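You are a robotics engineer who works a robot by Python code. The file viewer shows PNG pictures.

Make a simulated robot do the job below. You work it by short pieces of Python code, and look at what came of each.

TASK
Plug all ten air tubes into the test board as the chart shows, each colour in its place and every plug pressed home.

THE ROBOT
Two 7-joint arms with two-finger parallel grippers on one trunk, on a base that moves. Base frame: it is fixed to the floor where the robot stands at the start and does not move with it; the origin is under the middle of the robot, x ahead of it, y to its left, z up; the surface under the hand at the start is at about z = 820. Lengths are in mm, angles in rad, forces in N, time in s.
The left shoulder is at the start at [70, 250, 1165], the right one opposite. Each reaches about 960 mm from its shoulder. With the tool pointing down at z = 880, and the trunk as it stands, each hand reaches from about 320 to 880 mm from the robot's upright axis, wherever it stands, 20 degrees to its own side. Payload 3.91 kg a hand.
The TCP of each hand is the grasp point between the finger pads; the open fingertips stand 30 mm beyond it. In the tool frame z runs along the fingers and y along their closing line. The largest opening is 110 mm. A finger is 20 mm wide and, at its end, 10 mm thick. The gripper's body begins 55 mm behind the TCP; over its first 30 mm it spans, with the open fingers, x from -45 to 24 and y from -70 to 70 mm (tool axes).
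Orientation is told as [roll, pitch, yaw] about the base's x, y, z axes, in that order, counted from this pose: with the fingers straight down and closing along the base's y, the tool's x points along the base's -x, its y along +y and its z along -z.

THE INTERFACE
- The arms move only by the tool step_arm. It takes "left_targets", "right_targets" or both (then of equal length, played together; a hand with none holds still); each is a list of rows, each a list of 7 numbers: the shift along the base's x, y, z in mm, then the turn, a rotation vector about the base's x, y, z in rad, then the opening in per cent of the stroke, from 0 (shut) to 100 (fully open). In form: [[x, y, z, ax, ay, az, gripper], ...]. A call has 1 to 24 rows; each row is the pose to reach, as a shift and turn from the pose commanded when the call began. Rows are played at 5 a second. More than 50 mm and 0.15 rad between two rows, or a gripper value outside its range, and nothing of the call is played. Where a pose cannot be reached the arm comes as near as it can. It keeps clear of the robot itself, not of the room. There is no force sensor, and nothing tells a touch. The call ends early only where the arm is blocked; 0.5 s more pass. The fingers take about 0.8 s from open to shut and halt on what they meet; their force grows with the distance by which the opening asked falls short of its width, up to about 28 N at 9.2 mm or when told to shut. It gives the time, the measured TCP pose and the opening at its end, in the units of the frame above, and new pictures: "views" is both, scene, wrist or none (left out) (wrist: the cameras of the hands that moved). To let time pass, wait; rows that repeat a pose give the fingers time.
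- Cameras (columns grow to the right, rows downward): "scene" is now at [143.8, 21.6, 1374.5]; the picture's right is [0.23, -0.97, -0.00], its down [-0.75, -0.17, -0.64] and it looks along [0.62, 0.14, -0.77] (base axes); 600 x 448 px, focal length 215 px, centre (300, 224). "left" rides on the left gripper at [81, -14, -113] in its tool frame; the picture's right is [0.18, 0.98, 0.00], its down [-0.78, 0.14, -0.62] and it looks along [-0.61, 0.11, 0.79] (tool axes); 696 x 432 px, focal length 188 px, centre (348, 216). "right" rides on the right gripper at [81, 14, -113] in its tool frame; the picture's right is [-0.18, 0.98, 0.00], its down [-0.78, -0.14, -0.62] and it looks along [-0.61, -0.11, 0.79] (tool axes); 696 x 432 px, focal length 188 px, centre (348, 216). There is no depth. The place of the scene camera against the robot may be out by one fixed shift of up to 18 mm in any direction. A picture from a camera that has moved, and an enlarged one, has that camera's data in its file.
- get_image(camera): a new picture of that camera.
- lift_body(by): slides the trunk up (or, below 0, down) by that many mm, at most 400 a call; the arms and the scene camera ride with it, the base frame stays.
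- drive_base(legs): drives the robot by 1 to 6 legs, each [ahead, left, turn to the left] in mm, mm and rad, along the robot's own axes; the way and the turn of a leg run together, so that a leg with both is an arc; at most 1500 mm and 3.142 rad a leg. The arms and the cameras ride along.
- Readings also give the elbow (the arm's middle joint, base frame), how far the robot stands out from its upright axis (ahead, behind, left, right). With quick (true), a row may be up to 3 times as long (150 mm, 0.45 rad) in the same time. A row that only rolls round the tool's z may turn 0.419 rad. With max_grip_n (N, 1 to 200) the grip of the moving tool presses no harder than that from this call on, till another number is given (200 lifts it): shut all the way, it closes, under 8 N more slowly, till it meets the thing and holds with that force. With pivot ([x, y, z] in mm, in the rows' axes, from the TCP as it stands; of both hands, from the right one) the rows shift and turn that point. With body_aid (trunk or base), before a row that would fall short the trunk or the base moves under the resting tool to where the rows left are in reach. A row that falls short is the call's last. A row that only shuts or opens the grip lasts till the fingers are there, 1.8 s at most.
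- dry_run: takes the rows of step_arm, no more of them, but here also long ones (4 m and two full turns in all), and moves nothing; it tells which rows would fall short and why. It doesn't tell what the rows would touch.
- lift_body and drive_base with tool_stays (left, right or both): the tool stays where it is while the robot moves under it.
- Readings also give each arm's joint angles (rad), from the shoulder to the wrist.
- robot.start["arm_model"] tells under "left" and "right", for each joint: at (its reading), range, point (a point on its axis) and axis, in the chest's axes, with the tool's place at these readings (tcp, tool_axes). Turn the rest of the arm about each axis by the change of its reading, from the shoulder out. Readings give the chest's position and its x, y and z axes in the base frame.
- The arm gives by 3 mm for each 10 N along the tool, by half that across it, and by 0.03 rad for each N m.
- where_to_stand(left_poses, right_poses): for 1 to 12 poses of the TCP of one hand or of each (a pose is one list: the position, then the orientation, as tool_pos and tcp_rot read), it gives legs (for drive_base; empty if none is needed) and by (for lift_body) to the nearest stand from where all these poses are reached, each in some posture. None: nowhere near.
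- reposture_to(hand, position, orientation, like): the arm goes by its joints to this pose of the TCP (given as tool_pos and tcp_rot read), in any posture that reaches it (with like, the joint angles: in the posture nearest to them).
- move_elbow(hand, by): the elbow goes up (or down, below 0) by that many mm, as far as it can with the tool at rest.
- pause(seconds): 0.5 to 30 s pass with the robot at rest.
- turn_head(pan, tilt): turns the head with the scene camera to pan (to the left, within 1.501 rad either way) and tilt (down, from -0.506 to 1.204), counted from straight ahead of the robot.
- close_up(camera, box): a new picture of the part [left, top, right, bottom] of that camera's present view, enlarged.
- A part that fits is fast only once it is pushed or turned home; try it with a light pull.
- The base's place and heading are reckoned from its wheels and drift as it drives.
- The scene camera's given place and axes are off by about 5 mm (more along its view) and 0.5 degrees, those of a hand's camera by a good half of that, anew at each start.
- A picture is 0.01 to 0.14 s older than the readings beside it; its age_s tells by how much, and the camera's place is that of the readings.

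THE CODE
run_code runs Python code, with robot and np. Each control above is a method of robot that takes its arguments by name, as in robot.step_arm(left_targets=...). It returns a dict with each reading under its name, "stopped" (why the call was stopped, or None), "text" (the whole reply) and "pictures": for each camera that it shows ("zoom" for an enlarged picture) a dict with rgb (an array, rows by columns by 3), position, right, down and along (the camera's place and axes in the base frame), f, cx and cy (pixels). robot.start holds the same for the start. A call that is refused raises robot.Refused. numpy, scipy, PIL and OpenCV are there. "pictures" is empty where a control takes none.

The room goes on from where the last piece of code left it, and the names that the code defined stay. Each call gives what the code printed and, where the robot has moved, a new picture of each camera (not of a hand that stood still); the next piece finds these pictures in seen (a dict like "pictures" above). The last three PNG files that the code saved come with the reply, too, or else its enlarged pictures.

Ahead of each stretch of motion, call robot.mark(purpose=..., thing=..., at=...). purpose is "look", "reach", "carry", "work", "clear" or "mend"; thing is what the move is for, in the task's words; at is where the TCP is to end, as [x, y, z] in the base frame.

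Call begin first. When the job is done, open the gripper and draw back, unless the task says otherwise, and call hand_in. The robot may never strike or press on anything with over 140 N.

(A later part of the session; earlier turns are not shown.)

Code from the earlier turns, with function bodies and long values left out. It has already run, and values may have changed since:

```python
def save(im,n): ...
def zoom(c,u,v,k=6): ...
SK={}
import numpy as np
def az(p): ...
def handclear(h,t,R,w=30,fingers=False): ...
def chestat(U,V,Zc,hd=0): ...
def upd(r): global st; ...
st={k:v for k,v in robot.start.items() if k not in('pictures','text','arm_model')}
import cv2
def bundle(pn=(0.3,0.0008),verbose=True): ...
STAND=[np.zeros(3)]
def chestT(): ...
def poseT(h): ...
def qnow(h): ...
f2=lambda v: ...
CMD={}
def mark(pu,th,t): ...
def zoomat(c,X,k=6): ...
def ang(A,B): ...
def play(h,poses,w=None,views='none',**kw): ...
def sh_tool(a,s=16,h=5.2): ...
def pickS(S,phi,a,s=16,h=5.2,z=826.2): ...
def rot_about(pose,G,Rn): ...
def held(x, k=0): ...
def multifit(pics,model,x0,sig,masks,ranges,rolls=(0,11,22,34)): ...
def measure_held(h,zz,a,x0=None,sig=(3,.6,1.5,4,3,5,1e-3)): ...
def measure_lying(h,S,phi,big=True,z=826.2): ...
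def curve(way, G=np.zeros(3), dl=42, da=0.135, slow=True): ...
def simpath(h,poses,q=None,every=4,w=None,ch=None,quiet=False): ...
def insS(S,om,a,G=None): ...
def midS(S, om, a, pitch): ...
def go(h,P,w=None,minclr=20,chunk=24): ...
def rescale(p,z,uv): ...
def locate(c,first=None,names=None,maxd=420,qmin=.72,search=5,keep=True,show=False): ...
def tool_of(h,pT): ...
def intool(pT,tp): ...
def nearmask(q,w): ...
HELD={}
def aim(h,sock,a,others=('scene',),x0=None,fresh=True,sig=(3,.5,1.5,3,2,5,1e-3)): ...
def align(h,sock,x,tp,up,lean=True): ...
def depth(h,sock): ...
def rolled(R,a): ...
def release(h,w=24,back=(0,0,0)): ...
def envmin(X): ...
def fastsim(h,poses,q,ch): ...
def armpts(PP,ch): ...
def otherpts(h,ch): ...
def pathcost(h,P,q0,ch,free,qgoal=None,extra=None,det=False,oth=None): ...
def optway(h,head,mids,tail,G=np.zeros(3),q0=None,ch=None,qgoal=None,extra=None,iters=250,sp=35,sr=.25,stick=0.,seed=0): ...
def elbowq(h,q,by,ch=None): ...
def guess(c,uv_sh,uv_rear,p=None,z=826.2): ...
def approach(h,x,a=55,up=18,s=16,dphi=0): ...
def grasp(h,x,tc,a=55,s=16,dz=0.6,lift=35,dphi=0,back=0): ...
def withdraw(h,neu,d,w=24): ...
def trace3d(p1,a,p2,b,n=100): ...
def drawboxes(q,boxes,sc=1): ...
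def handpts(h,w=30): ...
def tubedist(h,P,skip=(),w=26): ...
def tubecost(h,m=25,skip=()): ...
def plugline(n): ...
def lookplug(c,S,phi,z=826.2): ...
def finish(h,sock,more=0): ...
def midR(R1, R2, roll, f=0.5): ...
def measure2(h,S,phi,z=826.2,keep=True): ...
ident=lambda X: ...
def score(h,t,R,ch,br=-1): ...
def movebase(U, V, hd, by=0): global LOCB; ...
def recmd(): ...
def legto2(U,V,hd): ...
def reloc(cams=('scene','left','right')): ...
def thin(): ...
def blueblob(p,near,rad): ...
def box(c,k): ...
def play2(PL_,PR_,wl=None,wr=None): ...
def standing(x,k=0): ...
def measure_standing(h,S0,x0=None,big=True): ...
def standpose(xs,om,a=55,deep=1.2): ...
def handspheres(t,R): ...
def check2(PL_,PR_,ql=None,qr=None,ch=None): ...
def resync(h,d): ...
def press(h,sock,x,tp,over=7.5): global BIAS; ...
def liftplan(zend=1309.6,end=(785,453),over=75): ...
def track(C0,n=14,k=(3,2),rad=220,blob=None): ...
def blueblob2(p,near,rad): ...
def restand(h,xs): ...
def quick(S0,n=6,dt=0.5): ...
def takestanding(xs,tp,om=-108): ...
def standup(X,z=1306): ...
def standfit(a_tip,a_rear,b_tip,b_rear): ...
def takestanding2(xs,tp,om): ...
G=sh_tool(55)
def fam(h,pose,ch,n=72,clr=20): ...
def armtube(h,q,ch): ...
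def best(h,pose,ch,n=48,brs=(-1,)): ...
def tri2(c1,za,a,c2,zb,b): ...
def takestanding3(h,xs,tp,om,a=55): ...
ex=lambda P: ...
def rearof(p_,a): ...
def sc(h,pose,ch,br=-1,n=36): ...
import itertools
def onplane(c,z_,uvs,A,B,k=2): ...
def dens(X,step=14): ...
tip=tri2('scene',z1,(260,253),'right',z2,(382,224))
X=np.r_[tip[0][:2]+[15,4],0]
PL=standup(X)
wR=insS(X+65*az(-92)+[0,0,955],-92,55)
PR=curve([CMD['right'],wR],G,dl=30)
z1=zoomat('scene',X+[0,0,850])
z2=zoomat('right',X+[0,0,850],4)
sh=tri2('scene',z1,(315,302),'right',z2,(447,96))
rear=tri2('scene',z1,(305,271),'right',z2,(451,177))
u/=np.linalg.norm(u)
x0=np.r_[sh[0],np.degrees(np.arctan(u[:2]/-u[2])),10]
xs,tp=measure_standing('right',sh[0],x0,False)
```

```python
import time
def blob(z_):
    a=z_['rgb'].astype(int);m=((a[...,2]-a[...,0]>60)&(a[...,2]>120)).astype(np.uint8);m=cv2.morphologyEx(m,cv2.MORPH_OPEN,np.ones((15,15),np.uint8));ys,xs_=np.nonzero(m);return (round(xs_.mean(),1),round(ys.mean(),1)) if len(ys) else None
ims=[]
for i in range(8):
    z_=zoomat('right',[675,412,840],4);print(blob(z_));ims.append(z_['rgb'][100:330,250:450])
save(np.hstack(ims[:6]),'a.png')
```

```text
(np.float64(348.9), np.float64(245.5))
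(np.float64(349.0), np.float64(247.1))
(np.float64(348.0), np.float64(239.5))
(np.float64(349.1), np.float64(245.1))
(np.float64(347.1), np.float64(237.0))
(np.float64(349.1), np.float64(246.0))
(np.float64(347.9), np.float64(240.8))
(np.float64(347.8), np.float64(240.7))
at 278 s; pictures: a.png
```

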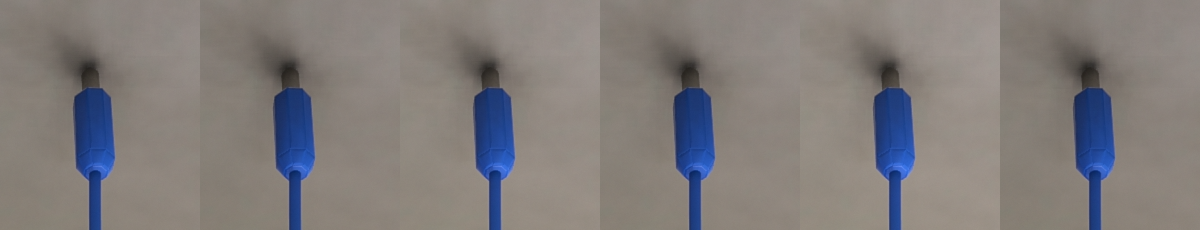

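```python
xs,tp=measure_standing('right',np.array([675,413,833.]),np.array([675,413,833.,0,0,10]),True)
for om in (-85,-92,-100,-108,-115,-125):
    g=standpose(xs,om)[:2];print(om,best('right',g,chestT()),handclear('right',*g,w=24),tubedist('right',[g]))
```

```text
scene sockets ['3A', '4A', '3B', '4B', 'SA', 'VA'] corr [ 0.53 -0.36  0.23  0.14  0.72  0.21] res [0.1 0.1 0.2 0.2 0.4 0.2]
right sockets [] corr [0. 0. 0. 0. 0. 0.] res 
standing [676.23 413.38 832.86  -4.5   -0.61  -6.59] [0.18 0.08] 0.89 true-cmd [ 0.2  0.9 -0.4]
-85 br-1 sw[52,90] sw75 mg0.32 clr60 tube20 q[ 1.31 -0.08 -2.02  1.    2.03 -0.55 -0.61] (46.9, 'cam:clamp') [24.7]
-92 br-1 sw[45,90] sw75 mg0.34 clr61 tube20 q[ 1.32 -0.07 -2.03  1.06  1.84 -0.5  -0.32] (43.6, 'cam:clamp') [18.5]
-100 br-1 sw[38,90] sw75 mg0.34 clr56 tube21 q[ 1.33 -0.06 -2.03  1.12  1.58 -0.48  0.05] (45.8, 'cam:clamp') [20.]
-108 br-1 sw[38,90] sw75 mg0.33 clr50 tube25 q[ 1.33 -0.07 -2.04  1.16  1.34 -0.5   0.42] (48.4, 'cam:rodc') [36.9]
-115 br-1 sw[38,90] sw68 mg0.28 clr44 tube41 q[ 1.4  -0.12 -2.15  1.19  1.22 -0.47  0.75] (53.9, 'cam:rodc') [58.1]
-125 br-1 sw[38,90] sw60 mg0.21 clr32 tube61 q[ 1.46 -0.19 -2.26  1.21  1.1  -0.5   1.15] (69.2, 'cam:rodc') [79.]
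at 278 s; pictures: fit.png
```

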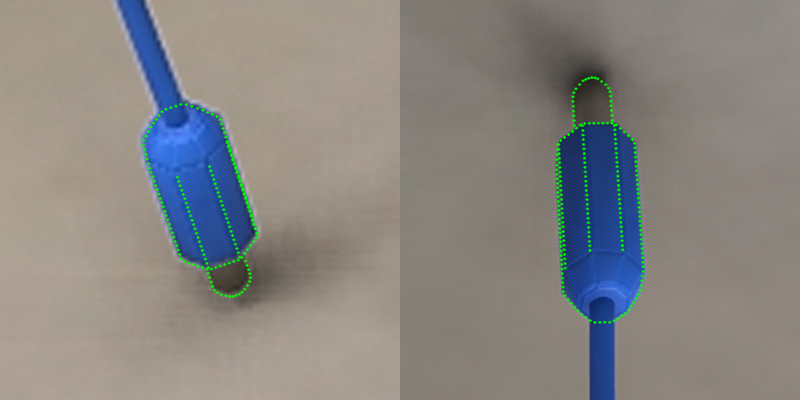

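```python
P=takestanding3('right',xs,tp,-110)
Q,PP,e=fastsim('right',P,qnow('right'),chestT());print([round(armtube('right',q_,chestT())) for q_ in Q])
```

```text
rows 7 cost 9.21 margin 0.39(j2) arm 8 hand 14 self 175 other 999 step 0.15 min|q6| 0.70 err 0.002 qend [ 1.14 -0.01 -1.74  1.18  1.09 -0.7   0.37] elbow [ 600.  -54. 1144.]
[(29.8, 'fing:table'), (20.5, 'fing:table'), (16.4, 'fing:table')] [31. 22. 14. 31. 39. 41. 43.]
[62, 45, 24, 6, -4, -7, -6]
at 278 s; pictures: none, as the robot has not moved
```

```python
for by in (50,70,90):
    q_=elbowq('right',qnow('right'),by);pathcost('right',P,q_,chestT(),(P[0][0],P[-1][0]),det=True)
    Q,PP,e=fastsim('right',P,q_,chestT());print(by,f2(q_),[round(armtube('right',v,chestT())) for v in Q])
```

```text
rows 7 cost 2.69 margin 0.35(j2) arm 43 hand 14 self 180 other 999 step 0.19 min|q6| 0.56 err 0.002 qend [ 1.28 -0.05 -1.97  1.18  1.22 -0.56  0.48] elbow [ 614.  -36. 1193.]
50 [ 1.46  0.16 -1.86  1.42  1.53 -0.64 -0.04] [80, 65, 46, 28, 17, 17, 16]
rows 7 cost 2.51 margin 0.32(j2) arm 46 hand 14 self 179 other 999 step 0.21 min|q6| 0.50 err 0.003 qend [ 1.34 -0.08 -2.06  1.18  1.28 -0.5   0.52] elbow [ 617.  -26. 1212.]
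70 [ 1.51  0.14 -1.93  1.42  1.59 -0.58 -0.04] [85, 70, 53, 37, 26, 27, 26]
rows 7 cost 2.43 margin 0.29(j2) arm 49 hand 14 self 176 other 999 step 0.24 min|q6| 0.42 err 0.001 qend [ 1.4  -0.11 -2.16  1.18  1.35 -0.42  0.56] elbow [ 617.  -12. 1233.]
90 [ 1.56  0.12 -2.    1.42  1.66 -0.53 -0.05] [90, 76, 60, 45, 36, 36, 37]
at 278 s; pictures: none, as the robot has not moved
```

```python
mark('reach','free plug of the blue tube',P[-1][0])
r=upd(robot.move_elbow(hand='right',by=65));print(f2(qnow('right')),poseT('right')[0]-CMD['right'][0])
xs,tp=measure_standing('right',xs[:3],xs,False)
P=takestanding3('right',xs,tp,-110)
go('right',P,24)
zz=zoom('right',348,195);z1=zoomat('scene',xs[:3]+[0,0,10]);save(zz['rgb'],'a.png');save(z1['rgb'],'b.png')
```

```text
[ 1.52  0.14 -1.94  1.42  1.6  -0.57 -0.04] [0.1 1.2 1.1]
scene sockets ['3A', '4A', '3B', '4B', 'SA', 'VA', 'VB'] corr [ 0.3  -0.19  0.16 -0.06  0.64 -0.05] res [0.1 0.1 0.2 0.1 0.3 0.  0.1]
right sockets [] corr [0. 0. 0. 0. 0. 0.] res 
standing [679.56 414.84 832.64  -3.2    0.36  38.08] [0.19 0.08] 0.88 true-cmd [ 0.2  1.1 -0.2]
rows 7 cost 2.57 margin 0.32(j2) arm 46 hand 13 self 179 other 999 step 0.23 min|q6| 0.47 err 0.001 qend [ 1.34 -0.08 -2.08  1.18  1.23 -0.47  0.57] elbow [ 617.  -25. 1214.]
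[(29.1, 'fing:table'), (20.1, 'fing:table'), (16.2, 'fing:table')] [31. 21. 12. 29. 38. 39. 41.]
t=281.2 right at [675.4 396.4 866.9] err [ 0.5  0.6 -0.9] 0.004 w 24.3 q [ 1.32 -0.06 -2.04  1.2   1.18 -0.5   0.58] elb [ 618.  -33. 1207.] 
   predicted [ 1.34 -0.08 -2.08  1.18  1.23 -0.47  0.57]
at 281 s; pictures: scene, right, fit.png, a.png, b.png
```

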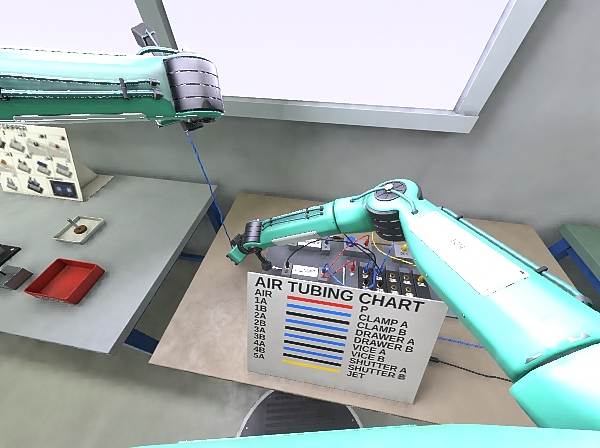

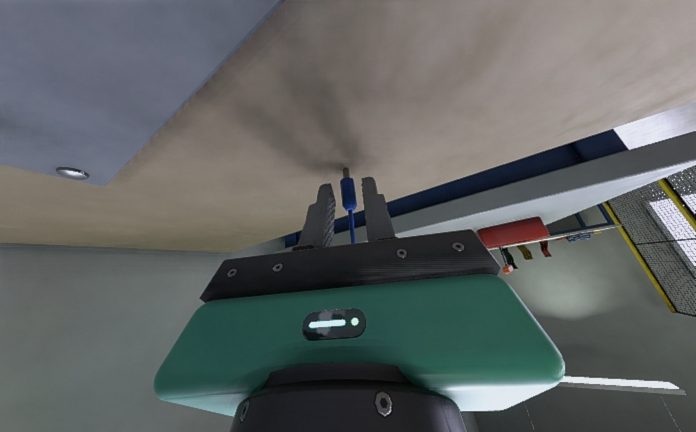

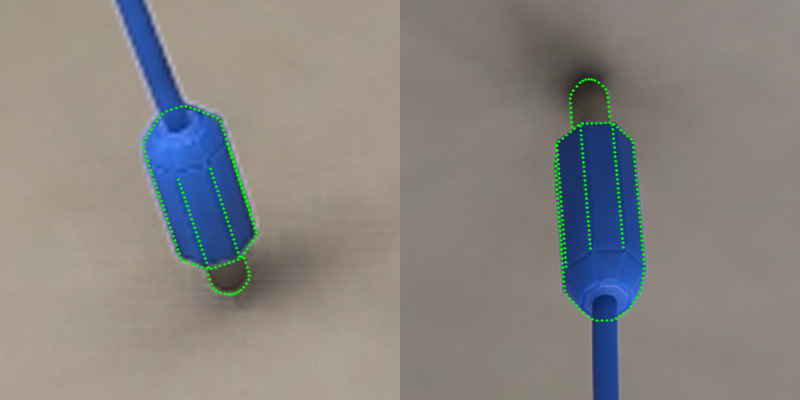

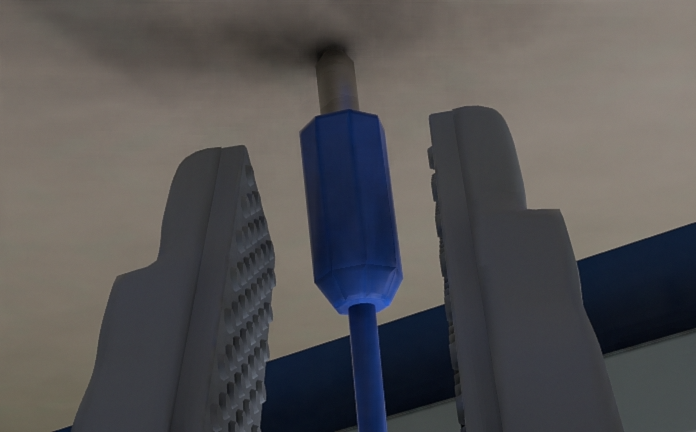

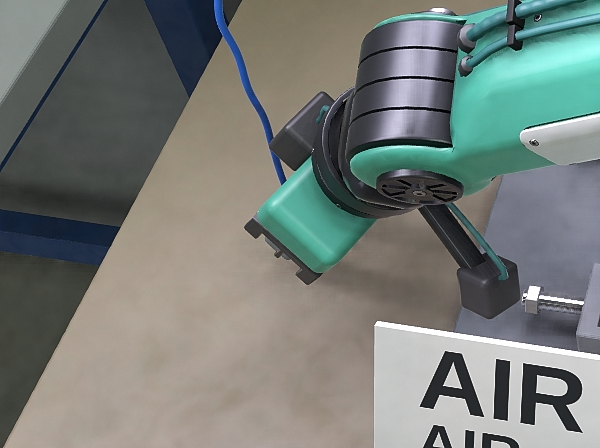

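```python
play('right',[CMD['right']],0)
zz=zoom('right',348,195);xh,im=measure_held('right',zz,55);HELD['right']=xh;save(im,'fit.png')
NS=(130,-230,1370,-3);chN=chestat(*NS);ch=chestT()
def back(pose,chN=chN):
    M=ch[1]@chN[1].T;return (M@(pose[0]-chN[0])+ch[0],M@pose[1])
cR=back(insS([770,-370,1195],-108,55));cL=back(insS([705,-85,1230],100,55))
print(cR[0]+cR[1]@G,cL[0]+cL[1]@G)
Sr=CMD['right'][0]+CMD['right'][1]@G
PR=optway('right',[CMD['right'],insS(Sr+[0,5,90],-108,55)],[insS([695,385,1040],-102,55),insS([735,270,1125],-98,55)],[cR],G=G,extra=tubecost('right'),iters=80,sp=10,stick=.2)
PL0=optway('left',[CMD['left']],[midS([730,460,1270],75,55,35)],[cL],G=G,iters=60,sp=10,stick=.2)
k=len(PR)-len(PL0);PL=[CMD['left']]*max(k,0)+PL0;print(len(PR),len(PL0));check2(PL,PR)
Q,PP,e=fastsim('right',PR,qnow('right'),chestT());print([round(armtube('right',v,chestT())) for v in Q])
```

```text
t=282.3 right at [675.2 396.6 866.8] err [ 0.4  0.8 -1. ] 0.002 w 11.4 q [ 1.32 -0.06 -2.04  1.2   1.18 -0.5   0.58] elb [ 618.  -33. 1207.] 
held [ 0.24  0.04  1.72 52.13 -0.53 35.81 55.  ] [0.06] 0.65
[ 787.9  109.5 1135.9] [ 650.5  367.5 1170.9]
rows 15 cost 7.63 margin 0.34(j2) arm 49 hand 25 self 182 other 85 step 0.19 min|q6| 0.52 err 0.002 qend [ 1.68  0.75 -1.69  1.67  1.92 -0.97 -0.49] elbow [ 603. -343. 1344.]
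  vias [array([ 695.,  385., 1040.]), array([ 735.,  266., 1122.])]
rows 17 cost 3.44 margin 0.25(j6) arm 281 hand 184 self 276 other 112 step 0.09 min|q6| 1.20 err 0.003 qend [ 1.48  1.   -1.32  1.91  1.85 -1.2  -0.46] elbow [ 303.  702. 1297.]
  vias [array([ 734.,  462., 1271.])]
15 17
left rows 17 cost 3.44 margin 0.25(j6) arm 281 hand 184 self 276 other 999 step 0.09 min|q6| 1.20 err 0.003 qend [ 1.48  1.   -1.32  1.91  1.85 -1.2  -0.46] elbow [ 303.  702. 1297.]
right rows 17 cost 7.79 margin 0.34(j2) arm 49 hand 35 self 182 other 999 step 0.19 min|q6| 0.52 err 0.002 qend [ 1.68  0.75 -1.69  1.67  1.92 -0.97 -0.49] elbow [ 603. -343. 1344.]
arms apart 88 span [423 386 337 290 245 205 175 159 161 179 206 237 268 289 298 296 294] tubes 253.0 46.0
[35, 59, 89, 113, 136, 155, 174, 188, 201, 208, 223, 235, 248, 257, 262]
at 282 s; pictures: scene, right, fit.png
```

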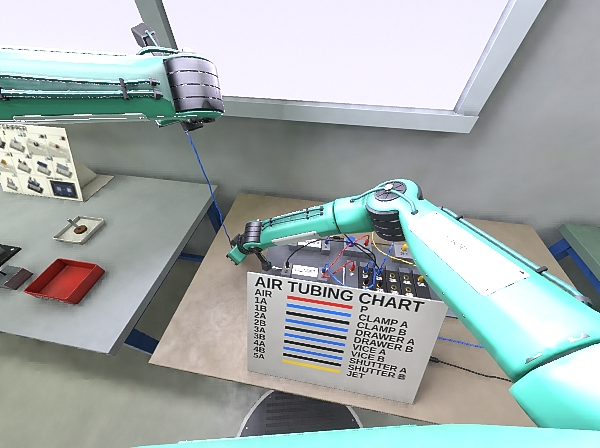

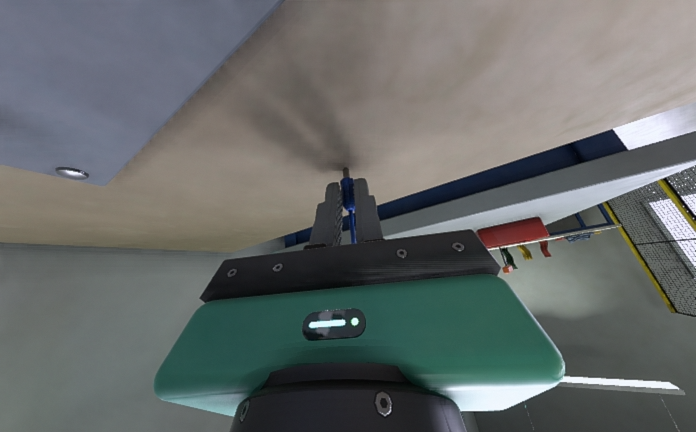

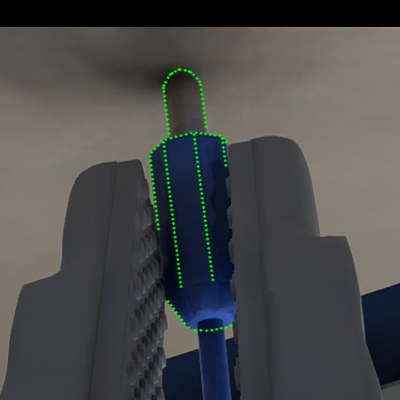

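```python
PL0=optway('left',[CMD['left']],[midS([735,480,1305],72,55,30)],[cL],G=G,iters=0)
PL=[CMD['left']]*4+PL0;check2(PL,PR)
mark('carry','blue tube to 4A and SHUTTER A',cR[0])
play2(PL,PR)
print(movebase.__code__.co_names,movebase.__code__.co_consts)
```

```text
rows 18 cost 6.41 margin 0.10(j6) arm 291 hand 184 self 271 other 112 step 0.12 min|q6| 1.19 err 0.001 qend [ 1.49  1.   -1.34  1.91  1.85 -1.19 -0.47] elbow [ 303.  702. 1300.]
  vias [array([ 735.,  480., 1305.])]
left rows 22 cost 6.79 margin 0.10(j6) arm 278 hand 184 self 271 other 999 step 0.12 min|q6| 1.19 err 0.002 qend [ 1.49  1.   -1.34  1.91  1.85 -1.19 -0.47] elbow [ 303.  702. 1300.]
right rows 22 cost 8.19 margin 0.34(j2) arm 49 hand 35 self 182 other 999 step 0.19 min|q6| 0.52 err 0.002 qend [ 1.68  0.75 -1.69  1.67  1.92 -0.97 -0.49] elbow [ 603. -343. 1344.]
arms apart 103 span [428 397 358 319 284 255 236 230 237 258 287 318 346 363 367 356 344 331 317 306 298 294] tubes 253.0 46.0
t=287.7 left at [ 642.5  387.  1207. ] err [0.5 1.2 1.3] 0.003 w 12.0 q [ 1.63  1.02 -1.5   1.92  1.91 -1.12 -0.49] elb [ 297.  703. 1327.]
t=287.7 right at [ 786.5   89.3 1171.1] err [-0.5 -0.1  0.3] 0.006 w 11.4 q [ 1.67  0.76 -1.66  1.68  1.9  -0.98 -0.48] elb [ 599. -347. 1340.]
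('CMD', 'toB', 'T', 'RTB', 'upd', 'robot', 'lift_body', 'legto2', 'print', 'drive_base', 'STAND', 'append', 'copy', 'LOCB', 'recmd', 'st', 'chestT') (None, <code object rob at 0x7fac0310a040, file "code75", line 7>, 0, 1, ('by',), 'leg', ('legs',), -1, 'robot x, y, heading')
at 288 s; pictures: scene, right, left
```

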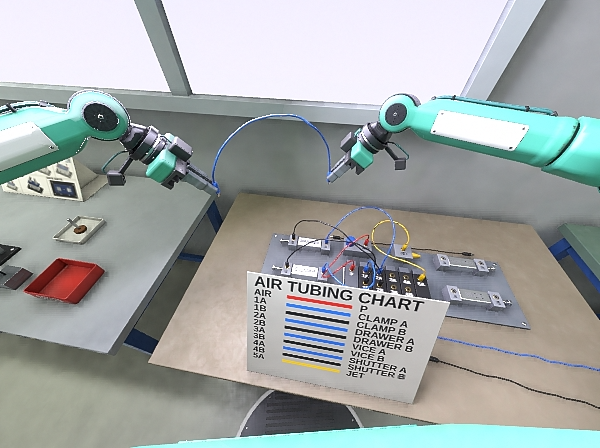

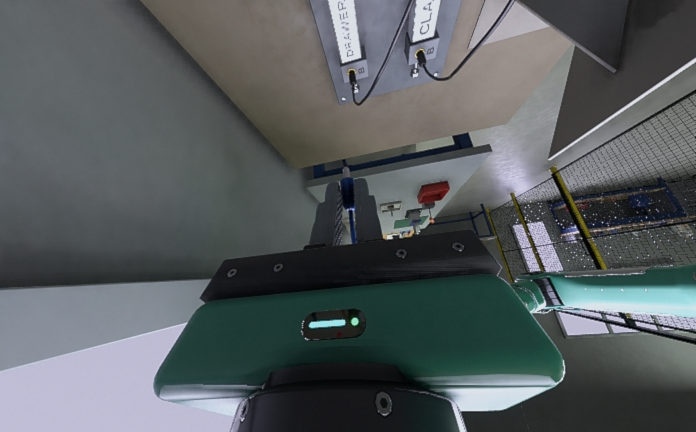

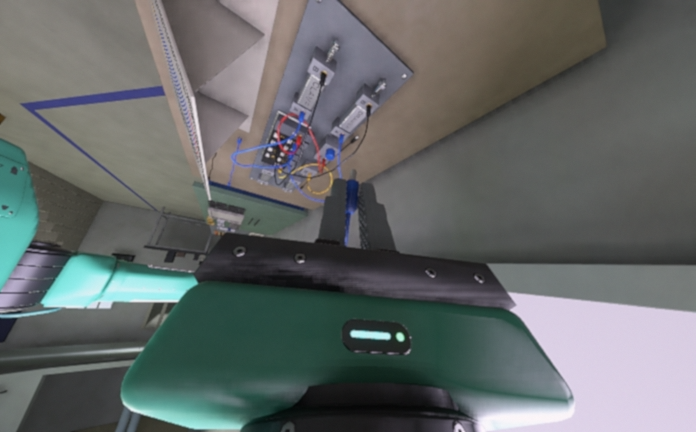

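```python
jobs=[('left',insS(SK['4A'],-130,55)),('left',insS(SK['4B'],-120,55)),('right',insS(SK['SA'],-110,55)),('right',pickS((519,-213),87,55)),('right',pickS((459,-217),83,55)),('right',insS(SK['3A'],-145,55)),('right',insS(SK['3B'],-125,55)),('right',pickS((520,-510),-100,55)),('right',pickS((450,-510),-105,55)),('right',insS(SK['VA'],-95,55)),('right',insS(SK['VB'],-95,55)),('right',pickS((835,-452),-100,48))]
print('stand            L4A  L4B  RSA  pkL1 pkL2 3A   3B   pkR1 pkR2 VA   VB   k1R')
for V0,hd,Z in itertools.product((-330,-250,-180),(-5,8,20),(1310,1380)):
    c_=chestat(130,V0,Z,hd);print(f'{V0} {hd:3d} {Z}  ',' '.join(f'{sc(h,p_,c_):4.2f}' for h,p_ in jobs))
```

```text
stand            L4A  L4B  RSA  pkL1 pkL2 3A   3B   pkR1 pkR2 VA   VB   k1R
-330  -5 1310   0.26 0.17 0.74 0.47 0.47 0.27 0.35 0.19 0.23 0.85 0.78 -1.00
-330  -5 1380   0.29 0.17 0.68 0.52 0.52 0.27 0.35 0.23 0.20 0.82 0.92 -1.00
-330   8 1310   0.26 0.20 0.89 0.52 0.49 0.27 0.34 0.20 0.26 0.67 0.61 -1.00
-330   8 1380   0.24 0.23 0.90 0.52 0.52 0.27 0.35 0.27 0.22 0.80 0.75 -1.00
-330  20 1310   0.19 0.16 0.77 0.50 0.39 0.26 0.34 0.24 0.26 0.52 0.49 0.32
-330  20 1380   0.18 0.14 0.89 0.52 0.52 0.27 0.34 0.30 0.26 0.66 0.63 0.41
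-250  -5 1310   0.28 0.14 0.89 0.52 0.51 0.27 0.34 0.19 0.20 0.79 0.80 -1.00
-250  -5 1380   0.32 0.18 0.83 0.52 0.52 0.27 0.35 0.23 0.23 0.89 0.93 -1.00
-250   8 1310   0.27 0.20 0.89 0.52 0.41 0.27 0.34 0.18 0.24 0.62 0.64 0.37
-250   8 1380   0.24 0.23 0.89 0.52 0.52 0.27 0.34 0.24 0.26 0.76 0.77 -1.00
-250  20 1310   0.08 0.06 0.73 0.44 0.33 0.26 0.34 0.19 0.27 0.49 0.52 0.36
-250  20 1380   0.10 0.02 0.87 0.52 0.52 0.27 0.34 0.25 0.33 0.63 0.66 0.44
-180  -5 1310   0.30 0.14 0.90 0.52 0.49 0.27 0.34 0.20 0.16 0.78 0.84 -1.00
-180  -5 1380   0.31 0.18 0.90 0.52 0.52 0.27 0.35 0.22 0.23 0.89 0.98 -1.00
-180   8 1310   0.14 0.12 0.88 0.52 0.39 0.26 0.34 0.20 0.17 0.62 0.69 0.40
-180   8 1380   0.16 0.13 0.89 0.52 0.52 0.27 0.34 0.23 0.24 0.75 0.83 0.30
-180  20 1310   -1.00 -1.00 0.74 0.43 0.32 0.26 0.34 0.26 0.21 0.50 0.59 0.39
-180  20 1380   -1.00 -1.00 0.87 0.52 0.52 0.26 0.34 0.33 0.28 0.64 0.73 0.48
at 288 s; pictures: none, as the robot has not moved
```

```python
chN=chestat(130,-245,1375,6);ch=chestT();M=chN[1]@ch[1].T
mark('carry','blue tube to 4A and SHUTTER A',M@(CMD['right'][0]-ch[0])+chN[0])
movebase(130,-245,6,by=1375-ch[0][2])
r=upd(robot.turn_head(pan=-0.25,tilt=0.95))
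reloc();thin();bundle(pn=(0.7,0.002),verbose=False);recmd()
print(chestT()[0],STAND[-1],[(h,CMD[h][0]+CMD[h][1]@G,poseT(h)[0]-CMD[h][0]) for h in CMD])
```

```text
leg [-50.40458212991747, -314.5404450472163, -0.106669021084985]
[205.9, -183.3, 0.483] [ 134.9 -244.  1376.5]
3A [-0.2  1.6] 4A [-0.   1.7] 3B [-0.2  1.5] 4B [-0.1  1.5] SA [0.4 2. ] SB [0.7 2.1] VA [0.4 1.6] VB [0.8 1.7] scene
3A [-2.2  0.6] 4A [-2.1  0.6] 3B [-2.2  0.5] 4B [-2.1  0.5] SA [-1.8  0.7] SB [-1.5  0.4] VA [-1.8  0.4] VB [-1.5  0.1] left
3A [-1.3  3.2] 3B [-1.4  3. ] 4B [-1.2  2.8] right
[ 135.4 -243.3 1376.5] [-1.2 -1.1 -0. ] [('right', array([ 782.4, -279.6, 1197.5]), array([ 8.3, -0.7, -1. ])), ('left', array([ 673.4,   -8.4, 1232.5]), array([ 6.4, -0.4,  1.1]))]
at 293 s; pictures: scene, right, left, 1245_zoom.png, 1246_zoom.png, 1247_zoom.png
```

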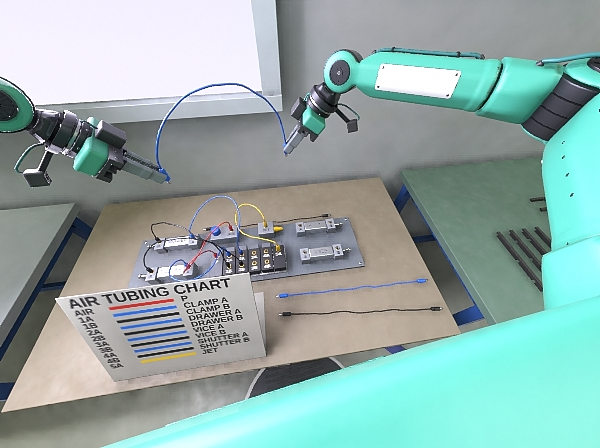

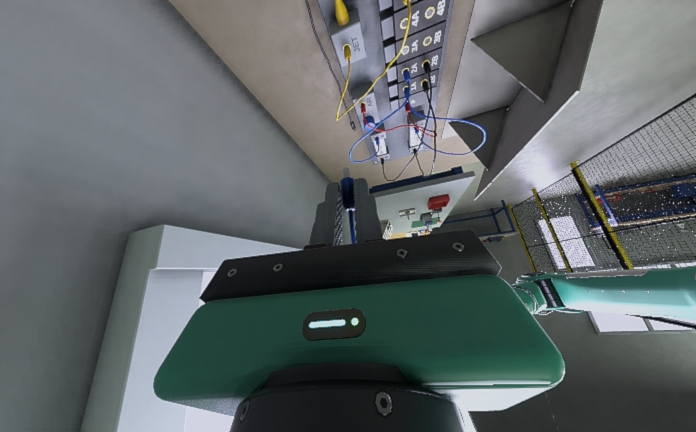

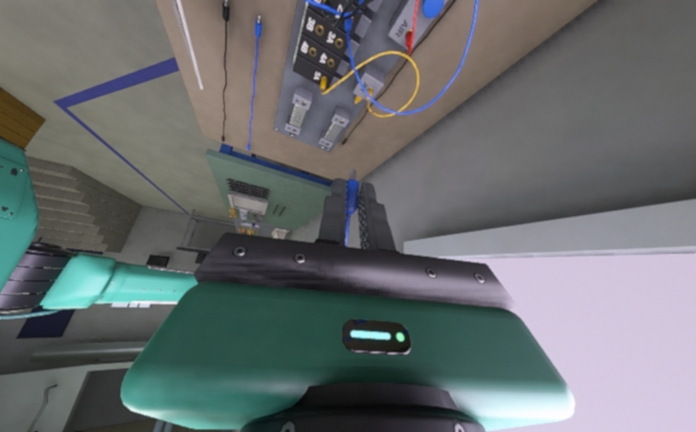

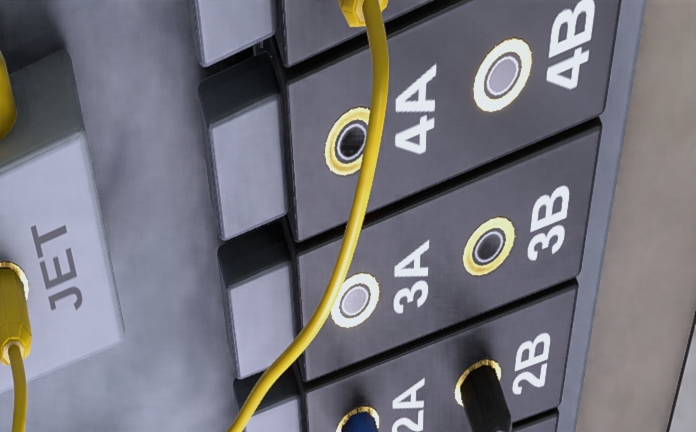

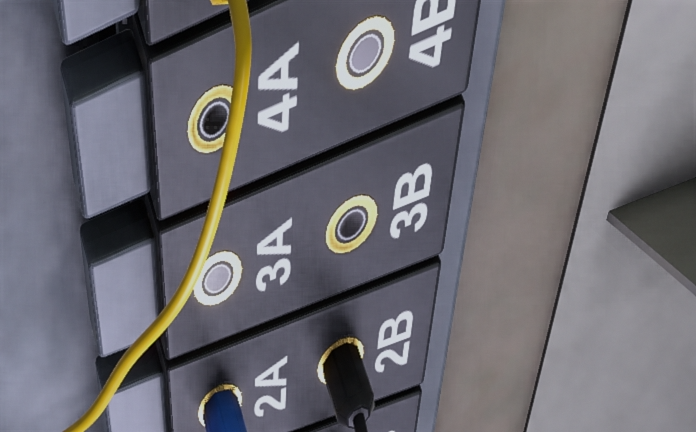

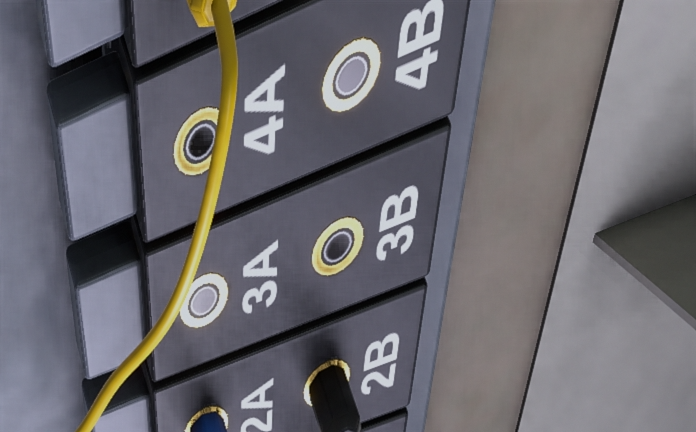

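```python
for h,e0 in (('left',[0.5,1.2,1.3]),('right',[-0.5,-0.1,0.3])):
    t_,R_=poseT(h);print(h,ang(R_,CMD[h][1]));CMD[h]=(t_-e0,CMD[h][1])
print(st['left_gripper_width'],st['right_gripper_width'])
for h in ('left','right'):
    zz=zoom(h,348,195);xh,im=measure_held(h,zz,55,HELD[h]);save(im,f'f_{h}.png')
hovR=insS(SK['SA']+[0,0,22],-110,55)
PR=curve([CMD['right'],insS(SK['SA']+[3,5,130],-108,55),hovR],G,dl=36)
wL=insS([680,-150,1120],170,55)
PL=optway('left',[CMD['left']],[insS([690,-70,1180],135,55)],[wL],G=G,extra=tubecost('left'),iters=60,sp=10,stick=.2);check2(PL,PR)
hov4=insS(SK['4A']+[0,0,22],-132,55)
q1=simpath('left',PL,quiet=True)[0]
P2=optway('left',[wL],[insS([668,-180,1030],205,55)],[insS(SK['4A']+[-8,-6,80],226,55),hov4],G=G,q0=q1,extra=tubecost('left'),iters=150,sp=10,stick=.2);print(tubedist('left',P2).round(0))
```

```text
left 0.003453314958559019
right 0.0071912989896566965
12.0 11.4
held [-1.13  0.15  0.01 55.54  0.11 30.05 55.  ] [0.08] 0.59
held [-0.35  0.25  2.16 56.33 -0.3  -8.71 55.  ] [0.05] 0.7
rows 10 cost 3.21 margin 0.38(j4) arm 163 hand 91 self 210 other 143 step 0.28 min|q6| 0.91 err 0.001 qend [ 1.51  0.54 -1.7   2.13  0.83 -1.34  1.42] elbow [ 504.  237. 1352.]
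  vias [array([ 689.,  -70., 1183.])]
left rows 11 cost 3.29 margin 0.38(j4) arm 163 hand 91 self 210 other 999 step 0.28 min|q6| 0.91 err 0.001 qend [ 1.51  0.54 -1.7   2.13  0.83 -1.34  1.42] elbow [ 504.  237. 1352.]
right rows 11 cost 4.53 margin 0.67(j3) arm 155 hand 27 self 288 other 999 step 0.06 min|q6| 0.45 err 0.003 qend [ 1.25  0.72 -1.89  1.53  1.56 -0.45 -0.38] elbow [ 547. -702. 1271.]
arms apart 187 span [285 269 255 248 244 243 248 259 277 291 300] tubes 133.0 108.0
rows 24 cost 8.67 margin 0.39(j6) arm 32 hand 27 self 193 other 58 step 0.16 min|q6| 1.32 err 0.003 qend [ 1.32  0.01 -2.1   1.51  0.9  -1.51  2.49] elbow [ 559.   40. 1269.]
  vias [array([ 666., -181., 1030.])]
[131. 127. 120. 114. 109. 104. 100.  93.  87.  81.  74.  76.  76.  76.  76.  77.  77.  71.  62.  52.  41.  26.   7.   5.]
at 293 s; pictures: f_left.png, f_right.png
```

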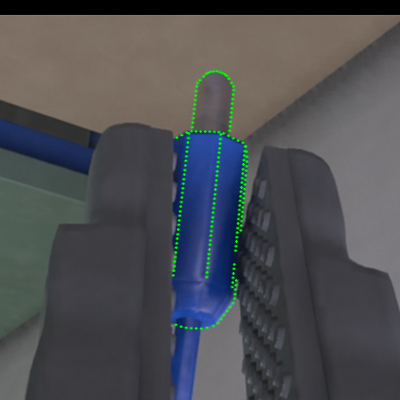

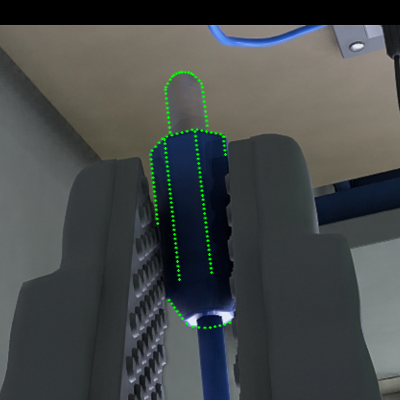

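```python
PL=curve([CMD['left'],insS([689,-70,1183],135,55),wL],G,da=.11)
mark('carry','blue tube to SHUTTER A',hovR[0])
play2(PL,PR)
x,tp,im,zr=aim('right','SA',55,others=('scene',));save(im,'f_right.png');save(zr['rgb'],'o_right.png')
```

```text
t=295.8 left at [ 659.9 -147.9 1156. ] err [-0.2 -1.4  1.2] 0.005 w 12.0 q [ 1.5   0.55 -1.68  2.15  0.83 -1.36  1.42] elb [ 502.  242. 1348.]
t=295.8 right at [ 762.5 -339.7  925.3] err [-1.2 -1.9  1.2] 0.004 w 11.4 q [ 1.26  0.73 -1.9   1.56  1.53 -0.45 -0.35] elb [ 544. -707. 1275.]
right sockets ['3A', '3B', '4B', 'SA', 'VA'] corr [ 0.78 -0.4  -0.76 -1.15  2.1  -0.38] res [0.2 0.2 0.1 0.1 0.2]
scene sockets ['3A', '4A', '3B', '4B', 'SA', 'SB', 'VA', 'VB'] corr [ 0.06  0.18 -0.27 -0.47  0.34 -0.12] res [0.1 0.1 0.1 0.1 0.1 0.2 0.  0.1]
held [ 0.39  0.12  0.9  55.5  -0.16 36.44 55.  ] [0.07 0.21] 0.94
tip-socket [-2.06 -3.22  9.42] lean deg [0.19 0.43] true-cmd [-1.66 -2.52  1.61] [ 0.33  2.3  -2.52]
at 296 s; pictures: scene, right, left, f_right.png, o_right.png
```

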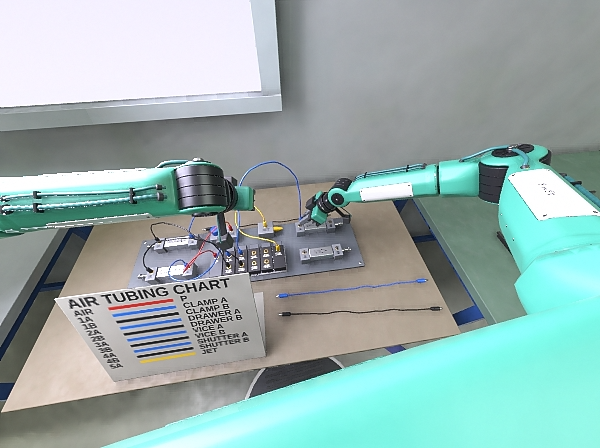

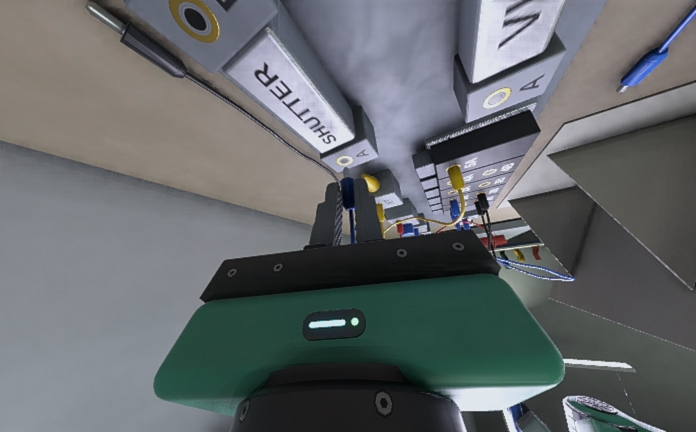

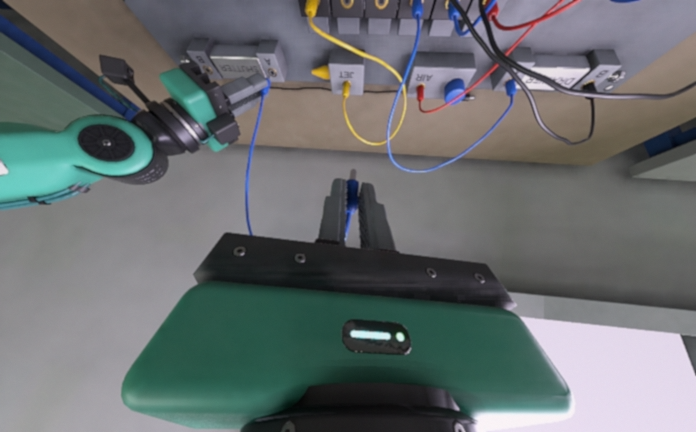

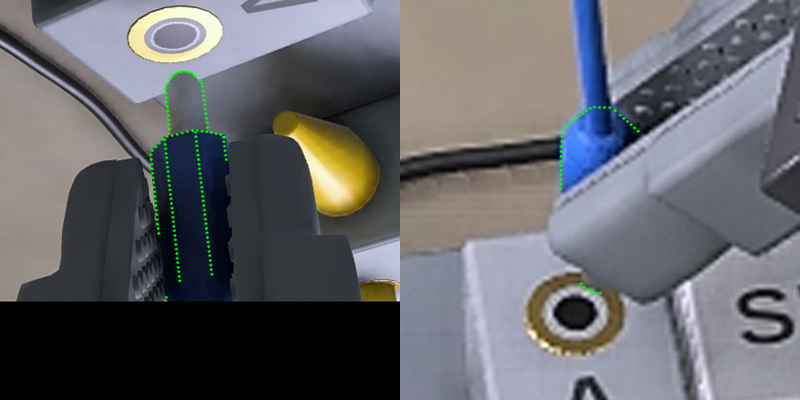

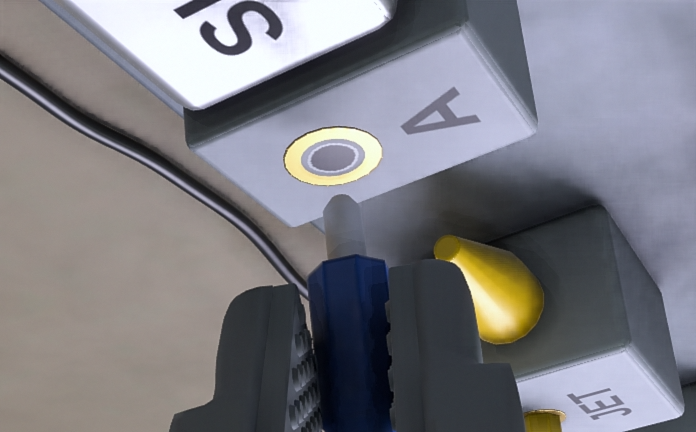

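```python
mark('work','press blue plug into SHUTTER A',CMD['right'][0]-[0,0,23])
neu=press('right','SA',x,tp,8.5)
```

```text
t=297.5 right at [ 764.1 -337.   901. ] err [-1.8 -2.6  8.5] 0.009 w 11.4 q [ 1.2   0.7  -1.88  1.49  1.56 -0.43 -0.41] elb [ 543. -696. 1256.] 
right sockets ['4B'] corr [-0.26 -0.81  0.09  1.1  -0.46 -0.96] res [0.1]
  shoulder-socket (by hand pose) [ 0.14  0.45 -0.81] true-cmd [-1.63 -2.29  9.16]
t=298.1 right at [ 764.2 -336.6  901.2] err [-1.7 -2.3 -0.7] 0.004 w 11.4 q [ 1.21  0.7  -1.88  1.5   1.54 -0.44 -0.38] elb [ 550. -697. 1258.] 
right sockets ['4B'] corr [-0.29 -0.23  0.2   0.28 -0.64 -0.32] res [0.]
  shoulder-socket (by hand pose) [ 0.16  0.53 -0.75] true-cmd [-1.45 -1.91  0.05]
pull moved it 0.06
at 298 s; pictures: scene, right, g.png
```

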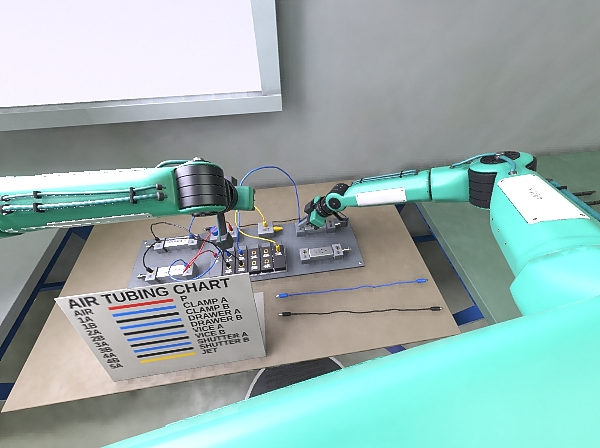

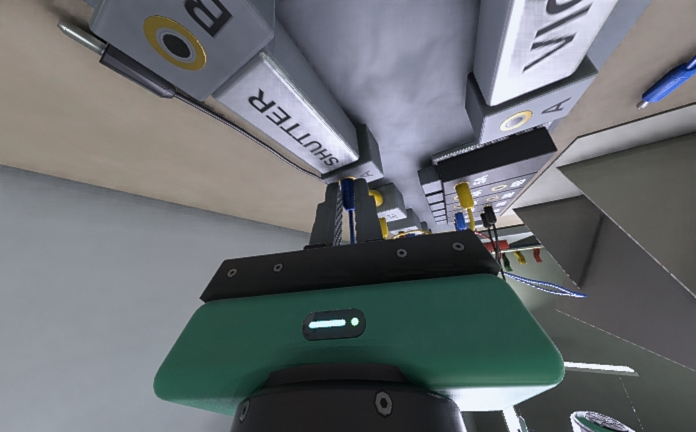

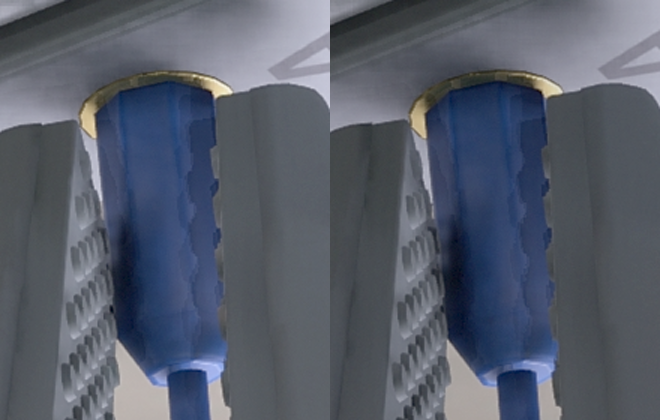

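```python
bL=lookplug('scene',(519.5,-213),87)[0];kL=lookplug('scene',(459,-217),83)[0]
ch=chestT()
def lst(h,pose,n=24,brs=(-1,1),mm=.1):
    for v in fam(h,pose,chestT(),n,clr=15):
        if v[1] in brs and v[2]>mm: print('  ',int(v[0]),v[1],round(v[2],2),round(v[4]),f2(v[3]))
print('pick');g=approach('right',bL,55,0);print(handclear('right',*g),handclear('right',*approach('right',kL,55,0)));lst('right',g)
print('3A');lst('right',insS(SK['3A'],-140,55))
print('pickR');lst('right',pickS((520,-510),-100,55))
```

```text
scene sockets ['3A', '4A', '3B', '4B', 'SB', 'VA', 'VB'] corr [ 0.03  0.23 -0.71 -0.59  0.5   0.03] res [0.1 0.1 0.1 0.1 0.3 0.1 0.1]
scene plug [ 519.53 -212.19  826.2    87.59    0.01   20.12] [0.16]
scene sockets ['3A', '4A', '3B', '4B', 'SB', 'VA', 'VB'] corr [ 0.04  0.23 -0.71 -0.59  0.49  0.03] res [0.1 0.1 0.1 0.1 0.3 0.1 0.1]
scene plug [ 459.45 -216.68  826.2    83.64   -0.01   24.95] [0.15]
pick
(21.7, 'body:table') (21.7, 'body:table')
   -180 1 0.44 78 [-0.23  0.04 -0.18  1.79 -2.2   1.29 -1.39]
   -180 -1 0.44 78 [-0.23  0.04 -0.18  1.79  0.94 -1.29  1.75]
   -165 1 0.25 78 [-0.25 -0.15 -0.    1.79 -2.33  1.45 -1.53]
   -165 -1 0.25 78 [-0.25 -0.15 -0.    1.79  0.81 -1.45  1.61]
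   60 1 0.18 79 [ 1.19  0.54 -2.38  1.79  1.82  0.3   2.32]
   60 -1 0.18 79 [ 1.19  0.54 -2.38  1.79 -1.32 -0.3  -0.82]
   75 1 0.46 78 [ 1.    0.67 -2.1   1.79  2.02  0.1   1.96]
   75 -1 0.46 78 [ 1.    0.67 -2.1   1.79 -1.12 -0.1  -1.18]
   90 1 0.72 78 [ 0.76  0.74 -1.77  1.79 -1.94  0.12 -0.52]
   90 -1 0.38 78 [ 0.76  0.74 -1.77  1.79  1.2  -0.12  2.63]
   105 1 0.72 78 [ 0.49  0.74 -1.42  1.79 -1.81  0.33 -0.81]
   105 -1 0.67 78 [ 0.49  0.74 -1.42  1.79  1.33 -0.33  2.34]
   120 1 0.72 78 [ 0.25  0.68 -1.09  1.79 -1.85  0.53 -0.94]
   120 -1 0.72 78 [ 0.25  0.68 -1.09  1.79  1.29 -0.53  2.21]
   135 1 0.72 78 [ 0.05  0.56 -0.8   1.79 -1.92  0.73 -1.05]
   135 -1 0.72 78 [ 0.05  0.56 -0.8   1.79  1.23 -0.73  2.1 ]
   150 1 0.72 78 [-0.09  0.41 -0.56  1.79 -2.    0.93 -1.15]
   150 -1 0.72 78 [-0.09  0.41 -0.56  1.79  1.14 -0.93  1.99]
   165 1 0.63 78 [-0.18  0.23 -0.36  1.79 -2.09  1.12 -1.27]
   165 -1 0.63 78 [-0.18  0.23 -0.36  1.79  1.05 -1.12  1.88]
3A
   -180 -1 0.33 44 [ 0.12 -0.07 -0.54  1.68  0.03 -1.21 -0.05]
   -165 -1 0.16 35 [ 0.04 -0.24 -0.37  1.68 -0.06 -1.21 -0.27]
   60 1 0.14 50 [ 1.46  0.13 -2.34  1.68 -2.72  0.73 -1.38]
   60 -1 0.22 49 [ 1.46  0.13 -2.34  1.68  0.42 -0.73  1.77]
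   75 1 0.16 50 [ 1.31  0.25 -2.13  1.68 -2.7   0.82 -1.64]
   75 -1 0.43 50 [ 1.31  0.25 -2.13  1.68  0.44 -0.82  1.5 ]
   90 1 0.15 50 [ 1.13  0.33 -1.9   1.68 -2.71  0.9  -1.88]
   90 -1 0.67 49 [ 1.13  0.33 -1.9   1.68  0.43 -0.9   1.26]
   105 1 0.12 49 [ 0.93  0.37 -1.65  1.68 -2.74  0.98 -2.11]
   105 -1 0.77 49 [ 0.93  0.37 -1.65  1.68  0.4  -0.98  1.03]
   120 -1 0.76 49 [ 0.73  0.36 -1.4   1.68  0.35 -1.06  0.81]
   135 -1 0.7 49 [ 0.54  0.3  -1.15  1.68  0.28 -1.12  0.6 ]
   150 -1 0.61 49 [ 0.37  0.21 -0.93  1.68  0.21 -1.17  0.38]
   165 -1 0.48 48 [ 0.23  0.08 -0.72  1.68  0.12 -1.2   0.17]
pickR
   60 1 0.14 53 [ 1.25  0.32 -2.4   1.64 -1.78  1.65 -2.86]
   60 -1 0.17 53 [ 1.25  0.32 -2.4   1.64  1.36 -1.65  0.28]
   75 -1 0.17 53 [ 1.1   0.44 -2.16  1.64  1.18 -1.84  0.22]
at 298 s; pictures: 1286_zoom.png, 1288_zoom.png, 1289_zoom.png
```

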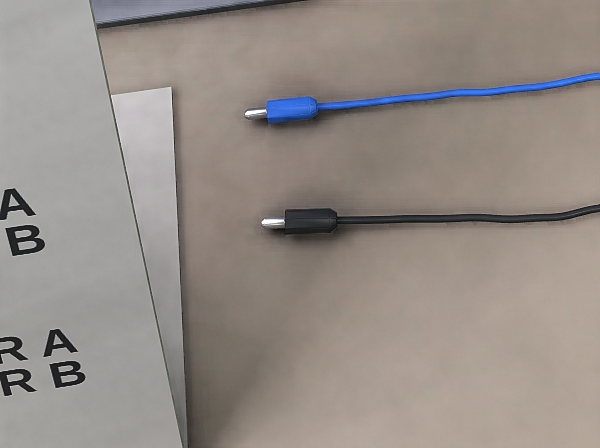

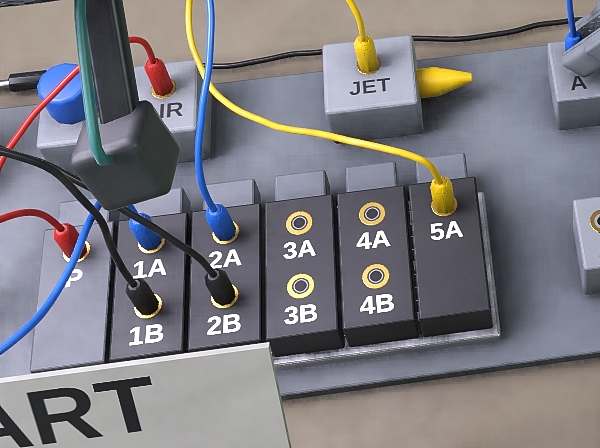

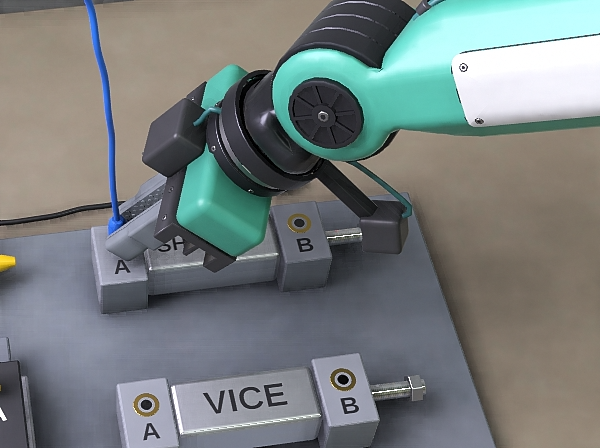

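```python
for S_,ph in (((520,-510),-100),((520,-510),-112),((450,-510),-105),((450,-510),-118),((500,-726),-92),((404,-726),-96)):
    for a_ in (55,45):
        print(S_,ph,a_,'R',best('right',pickS(S_,ph,a_),ch),' L',best('left',pickS(S_,ph,a_),ch))
for om in (-100,-130,180): print('L VA',om,best('left',insS(SK['VA'],om,55),ch),'VB',best('left',insS(SK['VB'],om,55),ch))
```

```text
(520, -510) -100 55 R br-1 sw[-172,82] sw68 mg0.26 clr53 tube119 q[ 1.18  0.38 -2.28  1.64  1.27 -1.74  0.25]  L -
(520, -510) -100 45 R br-1 sw[-172,98] sw75 mg0.30 clr79 tube149 q[ 1.13  0.53 -2.14  1.75  1.11 -1.71  0.21]  L br-1 sw[52,52] sw52 mg0.02 clr25 tube147 q[ 1.33 -0.38 -2.52  1.25 -2.28 -0.13  0.65]
(520, -510) -112 55 R br-1 sw[-158,90] sw68 mg0.29 clr36 tube101 q[ 1.17  0.41 -2.23  1.56  1.4  -1.72  0.29]  L -
(520, -510) -112 45 R br-1 sw[-165,98] sw68 mg0.34 clr66 tube136 q[ 1.21  0.5  -2.22  1.69  1.32 -1.59  0.31]  L -
(450, -510) -105 55 R br-1 sw[-158,90] sw75 mg0.22 clr79 tube164 q[ 1.09  0.43 -2.23  1.75  1.27 -1.78  0.43]  L br-1 sw[-158,-150] sw-158 mg0.08 clr26 tube163 q[-0.04 -0.33 -0.62  1.34  0.67 -1.29  1.68]
(450, -510) -105 45 R br-1 sw[-165,98] sw75 mg0.34 clr107 tube190 q[ 1.12  0.53 -2.21  1.87  1.16 -1.67  0.43]  L br-1 sw[-172,-158] sw-172 mg0.16 clr20 tube189 q[ 0.07 -0.24 -0.85  1.38  0.61 -1.25  1.96]
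(450, -510) -118 55 R br-1 sw[-150,90] sw68 mg0.28 clr61 tube141 q[ 1.16  0.43 -2.28  1.69  1.47 -1.65  0.48]  L br-1 sw[-158,-158] sw-158 mg0.01 clr23 tube140 q[ 0.05 -0.39 -0.56  1.2   0.66 -1.47  1.52]
(450, -510) -118 45 R br-1 sw[-158,98] sw75 mg0.38 clr91 tube174 q[ 1.11  0.58 -2.15  1.81  1.28 -1.63  0.49]  L br-1 sw[-165,-165] sw-165 mg0.05 clr29 tube172 q[ 0.08 -0.35 -0.71  1.26  0.57 -1.44  1.68]
(500, -726) -92 55 R br-1 sw[-180,172] sw172 mg0.43 clr78 tube311 q[-0.28  0.02  0.18  1.82 -0.89 -1.53 -1.57]  L -
(500, -726) -92 45 R br-1 sw[-180,172] sw60 mg0.42 clr107 tube341 q[ 0.97  1.07 -2.04  1.89  0.64 -1.58 -0.15]  L -
(404, -726) -96 55 R br-1 sw[-180,172] sw165 mg0.43 clr78 tube358 q[-0.5   0.04  0.16  1.95 -0.84 -1.58 -1.44]  L -
(404, -726) -96 45 R br-1 sw[-180,172] sw158 mg0.42 clr106 tube384 q[-0.52  0.1   0.2   2.03 -0.6  -1.59 -1.49]  L -
L VA -100 br-1 sw[90,90] sw90 mg0.00 clr33 tube152 q[ 1.12 -0.4  -1.95  0.86  1.1  -1.71  2.71] VB -
L VA -130 br-1 sw[68,90] sw90 mg0.12 clr22 tube131 q[ 1.14 -0.28 -1.98  1.18  0.86 -1.63  2.45] VB -
L VA 180 br-1 sw[-165,68] sw60 mg0.18 clr31 tube167 q[ 1.45 -0.23 -2.35  1.57  0.73 -1.09  2.21] VB br-1 sw[-180,172] sw172 mg0.04 clr21 tube196 q[ 0.33 -0.36 -1.05  1.24 -0.4  -1.36  1.01]
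at 298 s; pictures: none, as the robot has not moved
```

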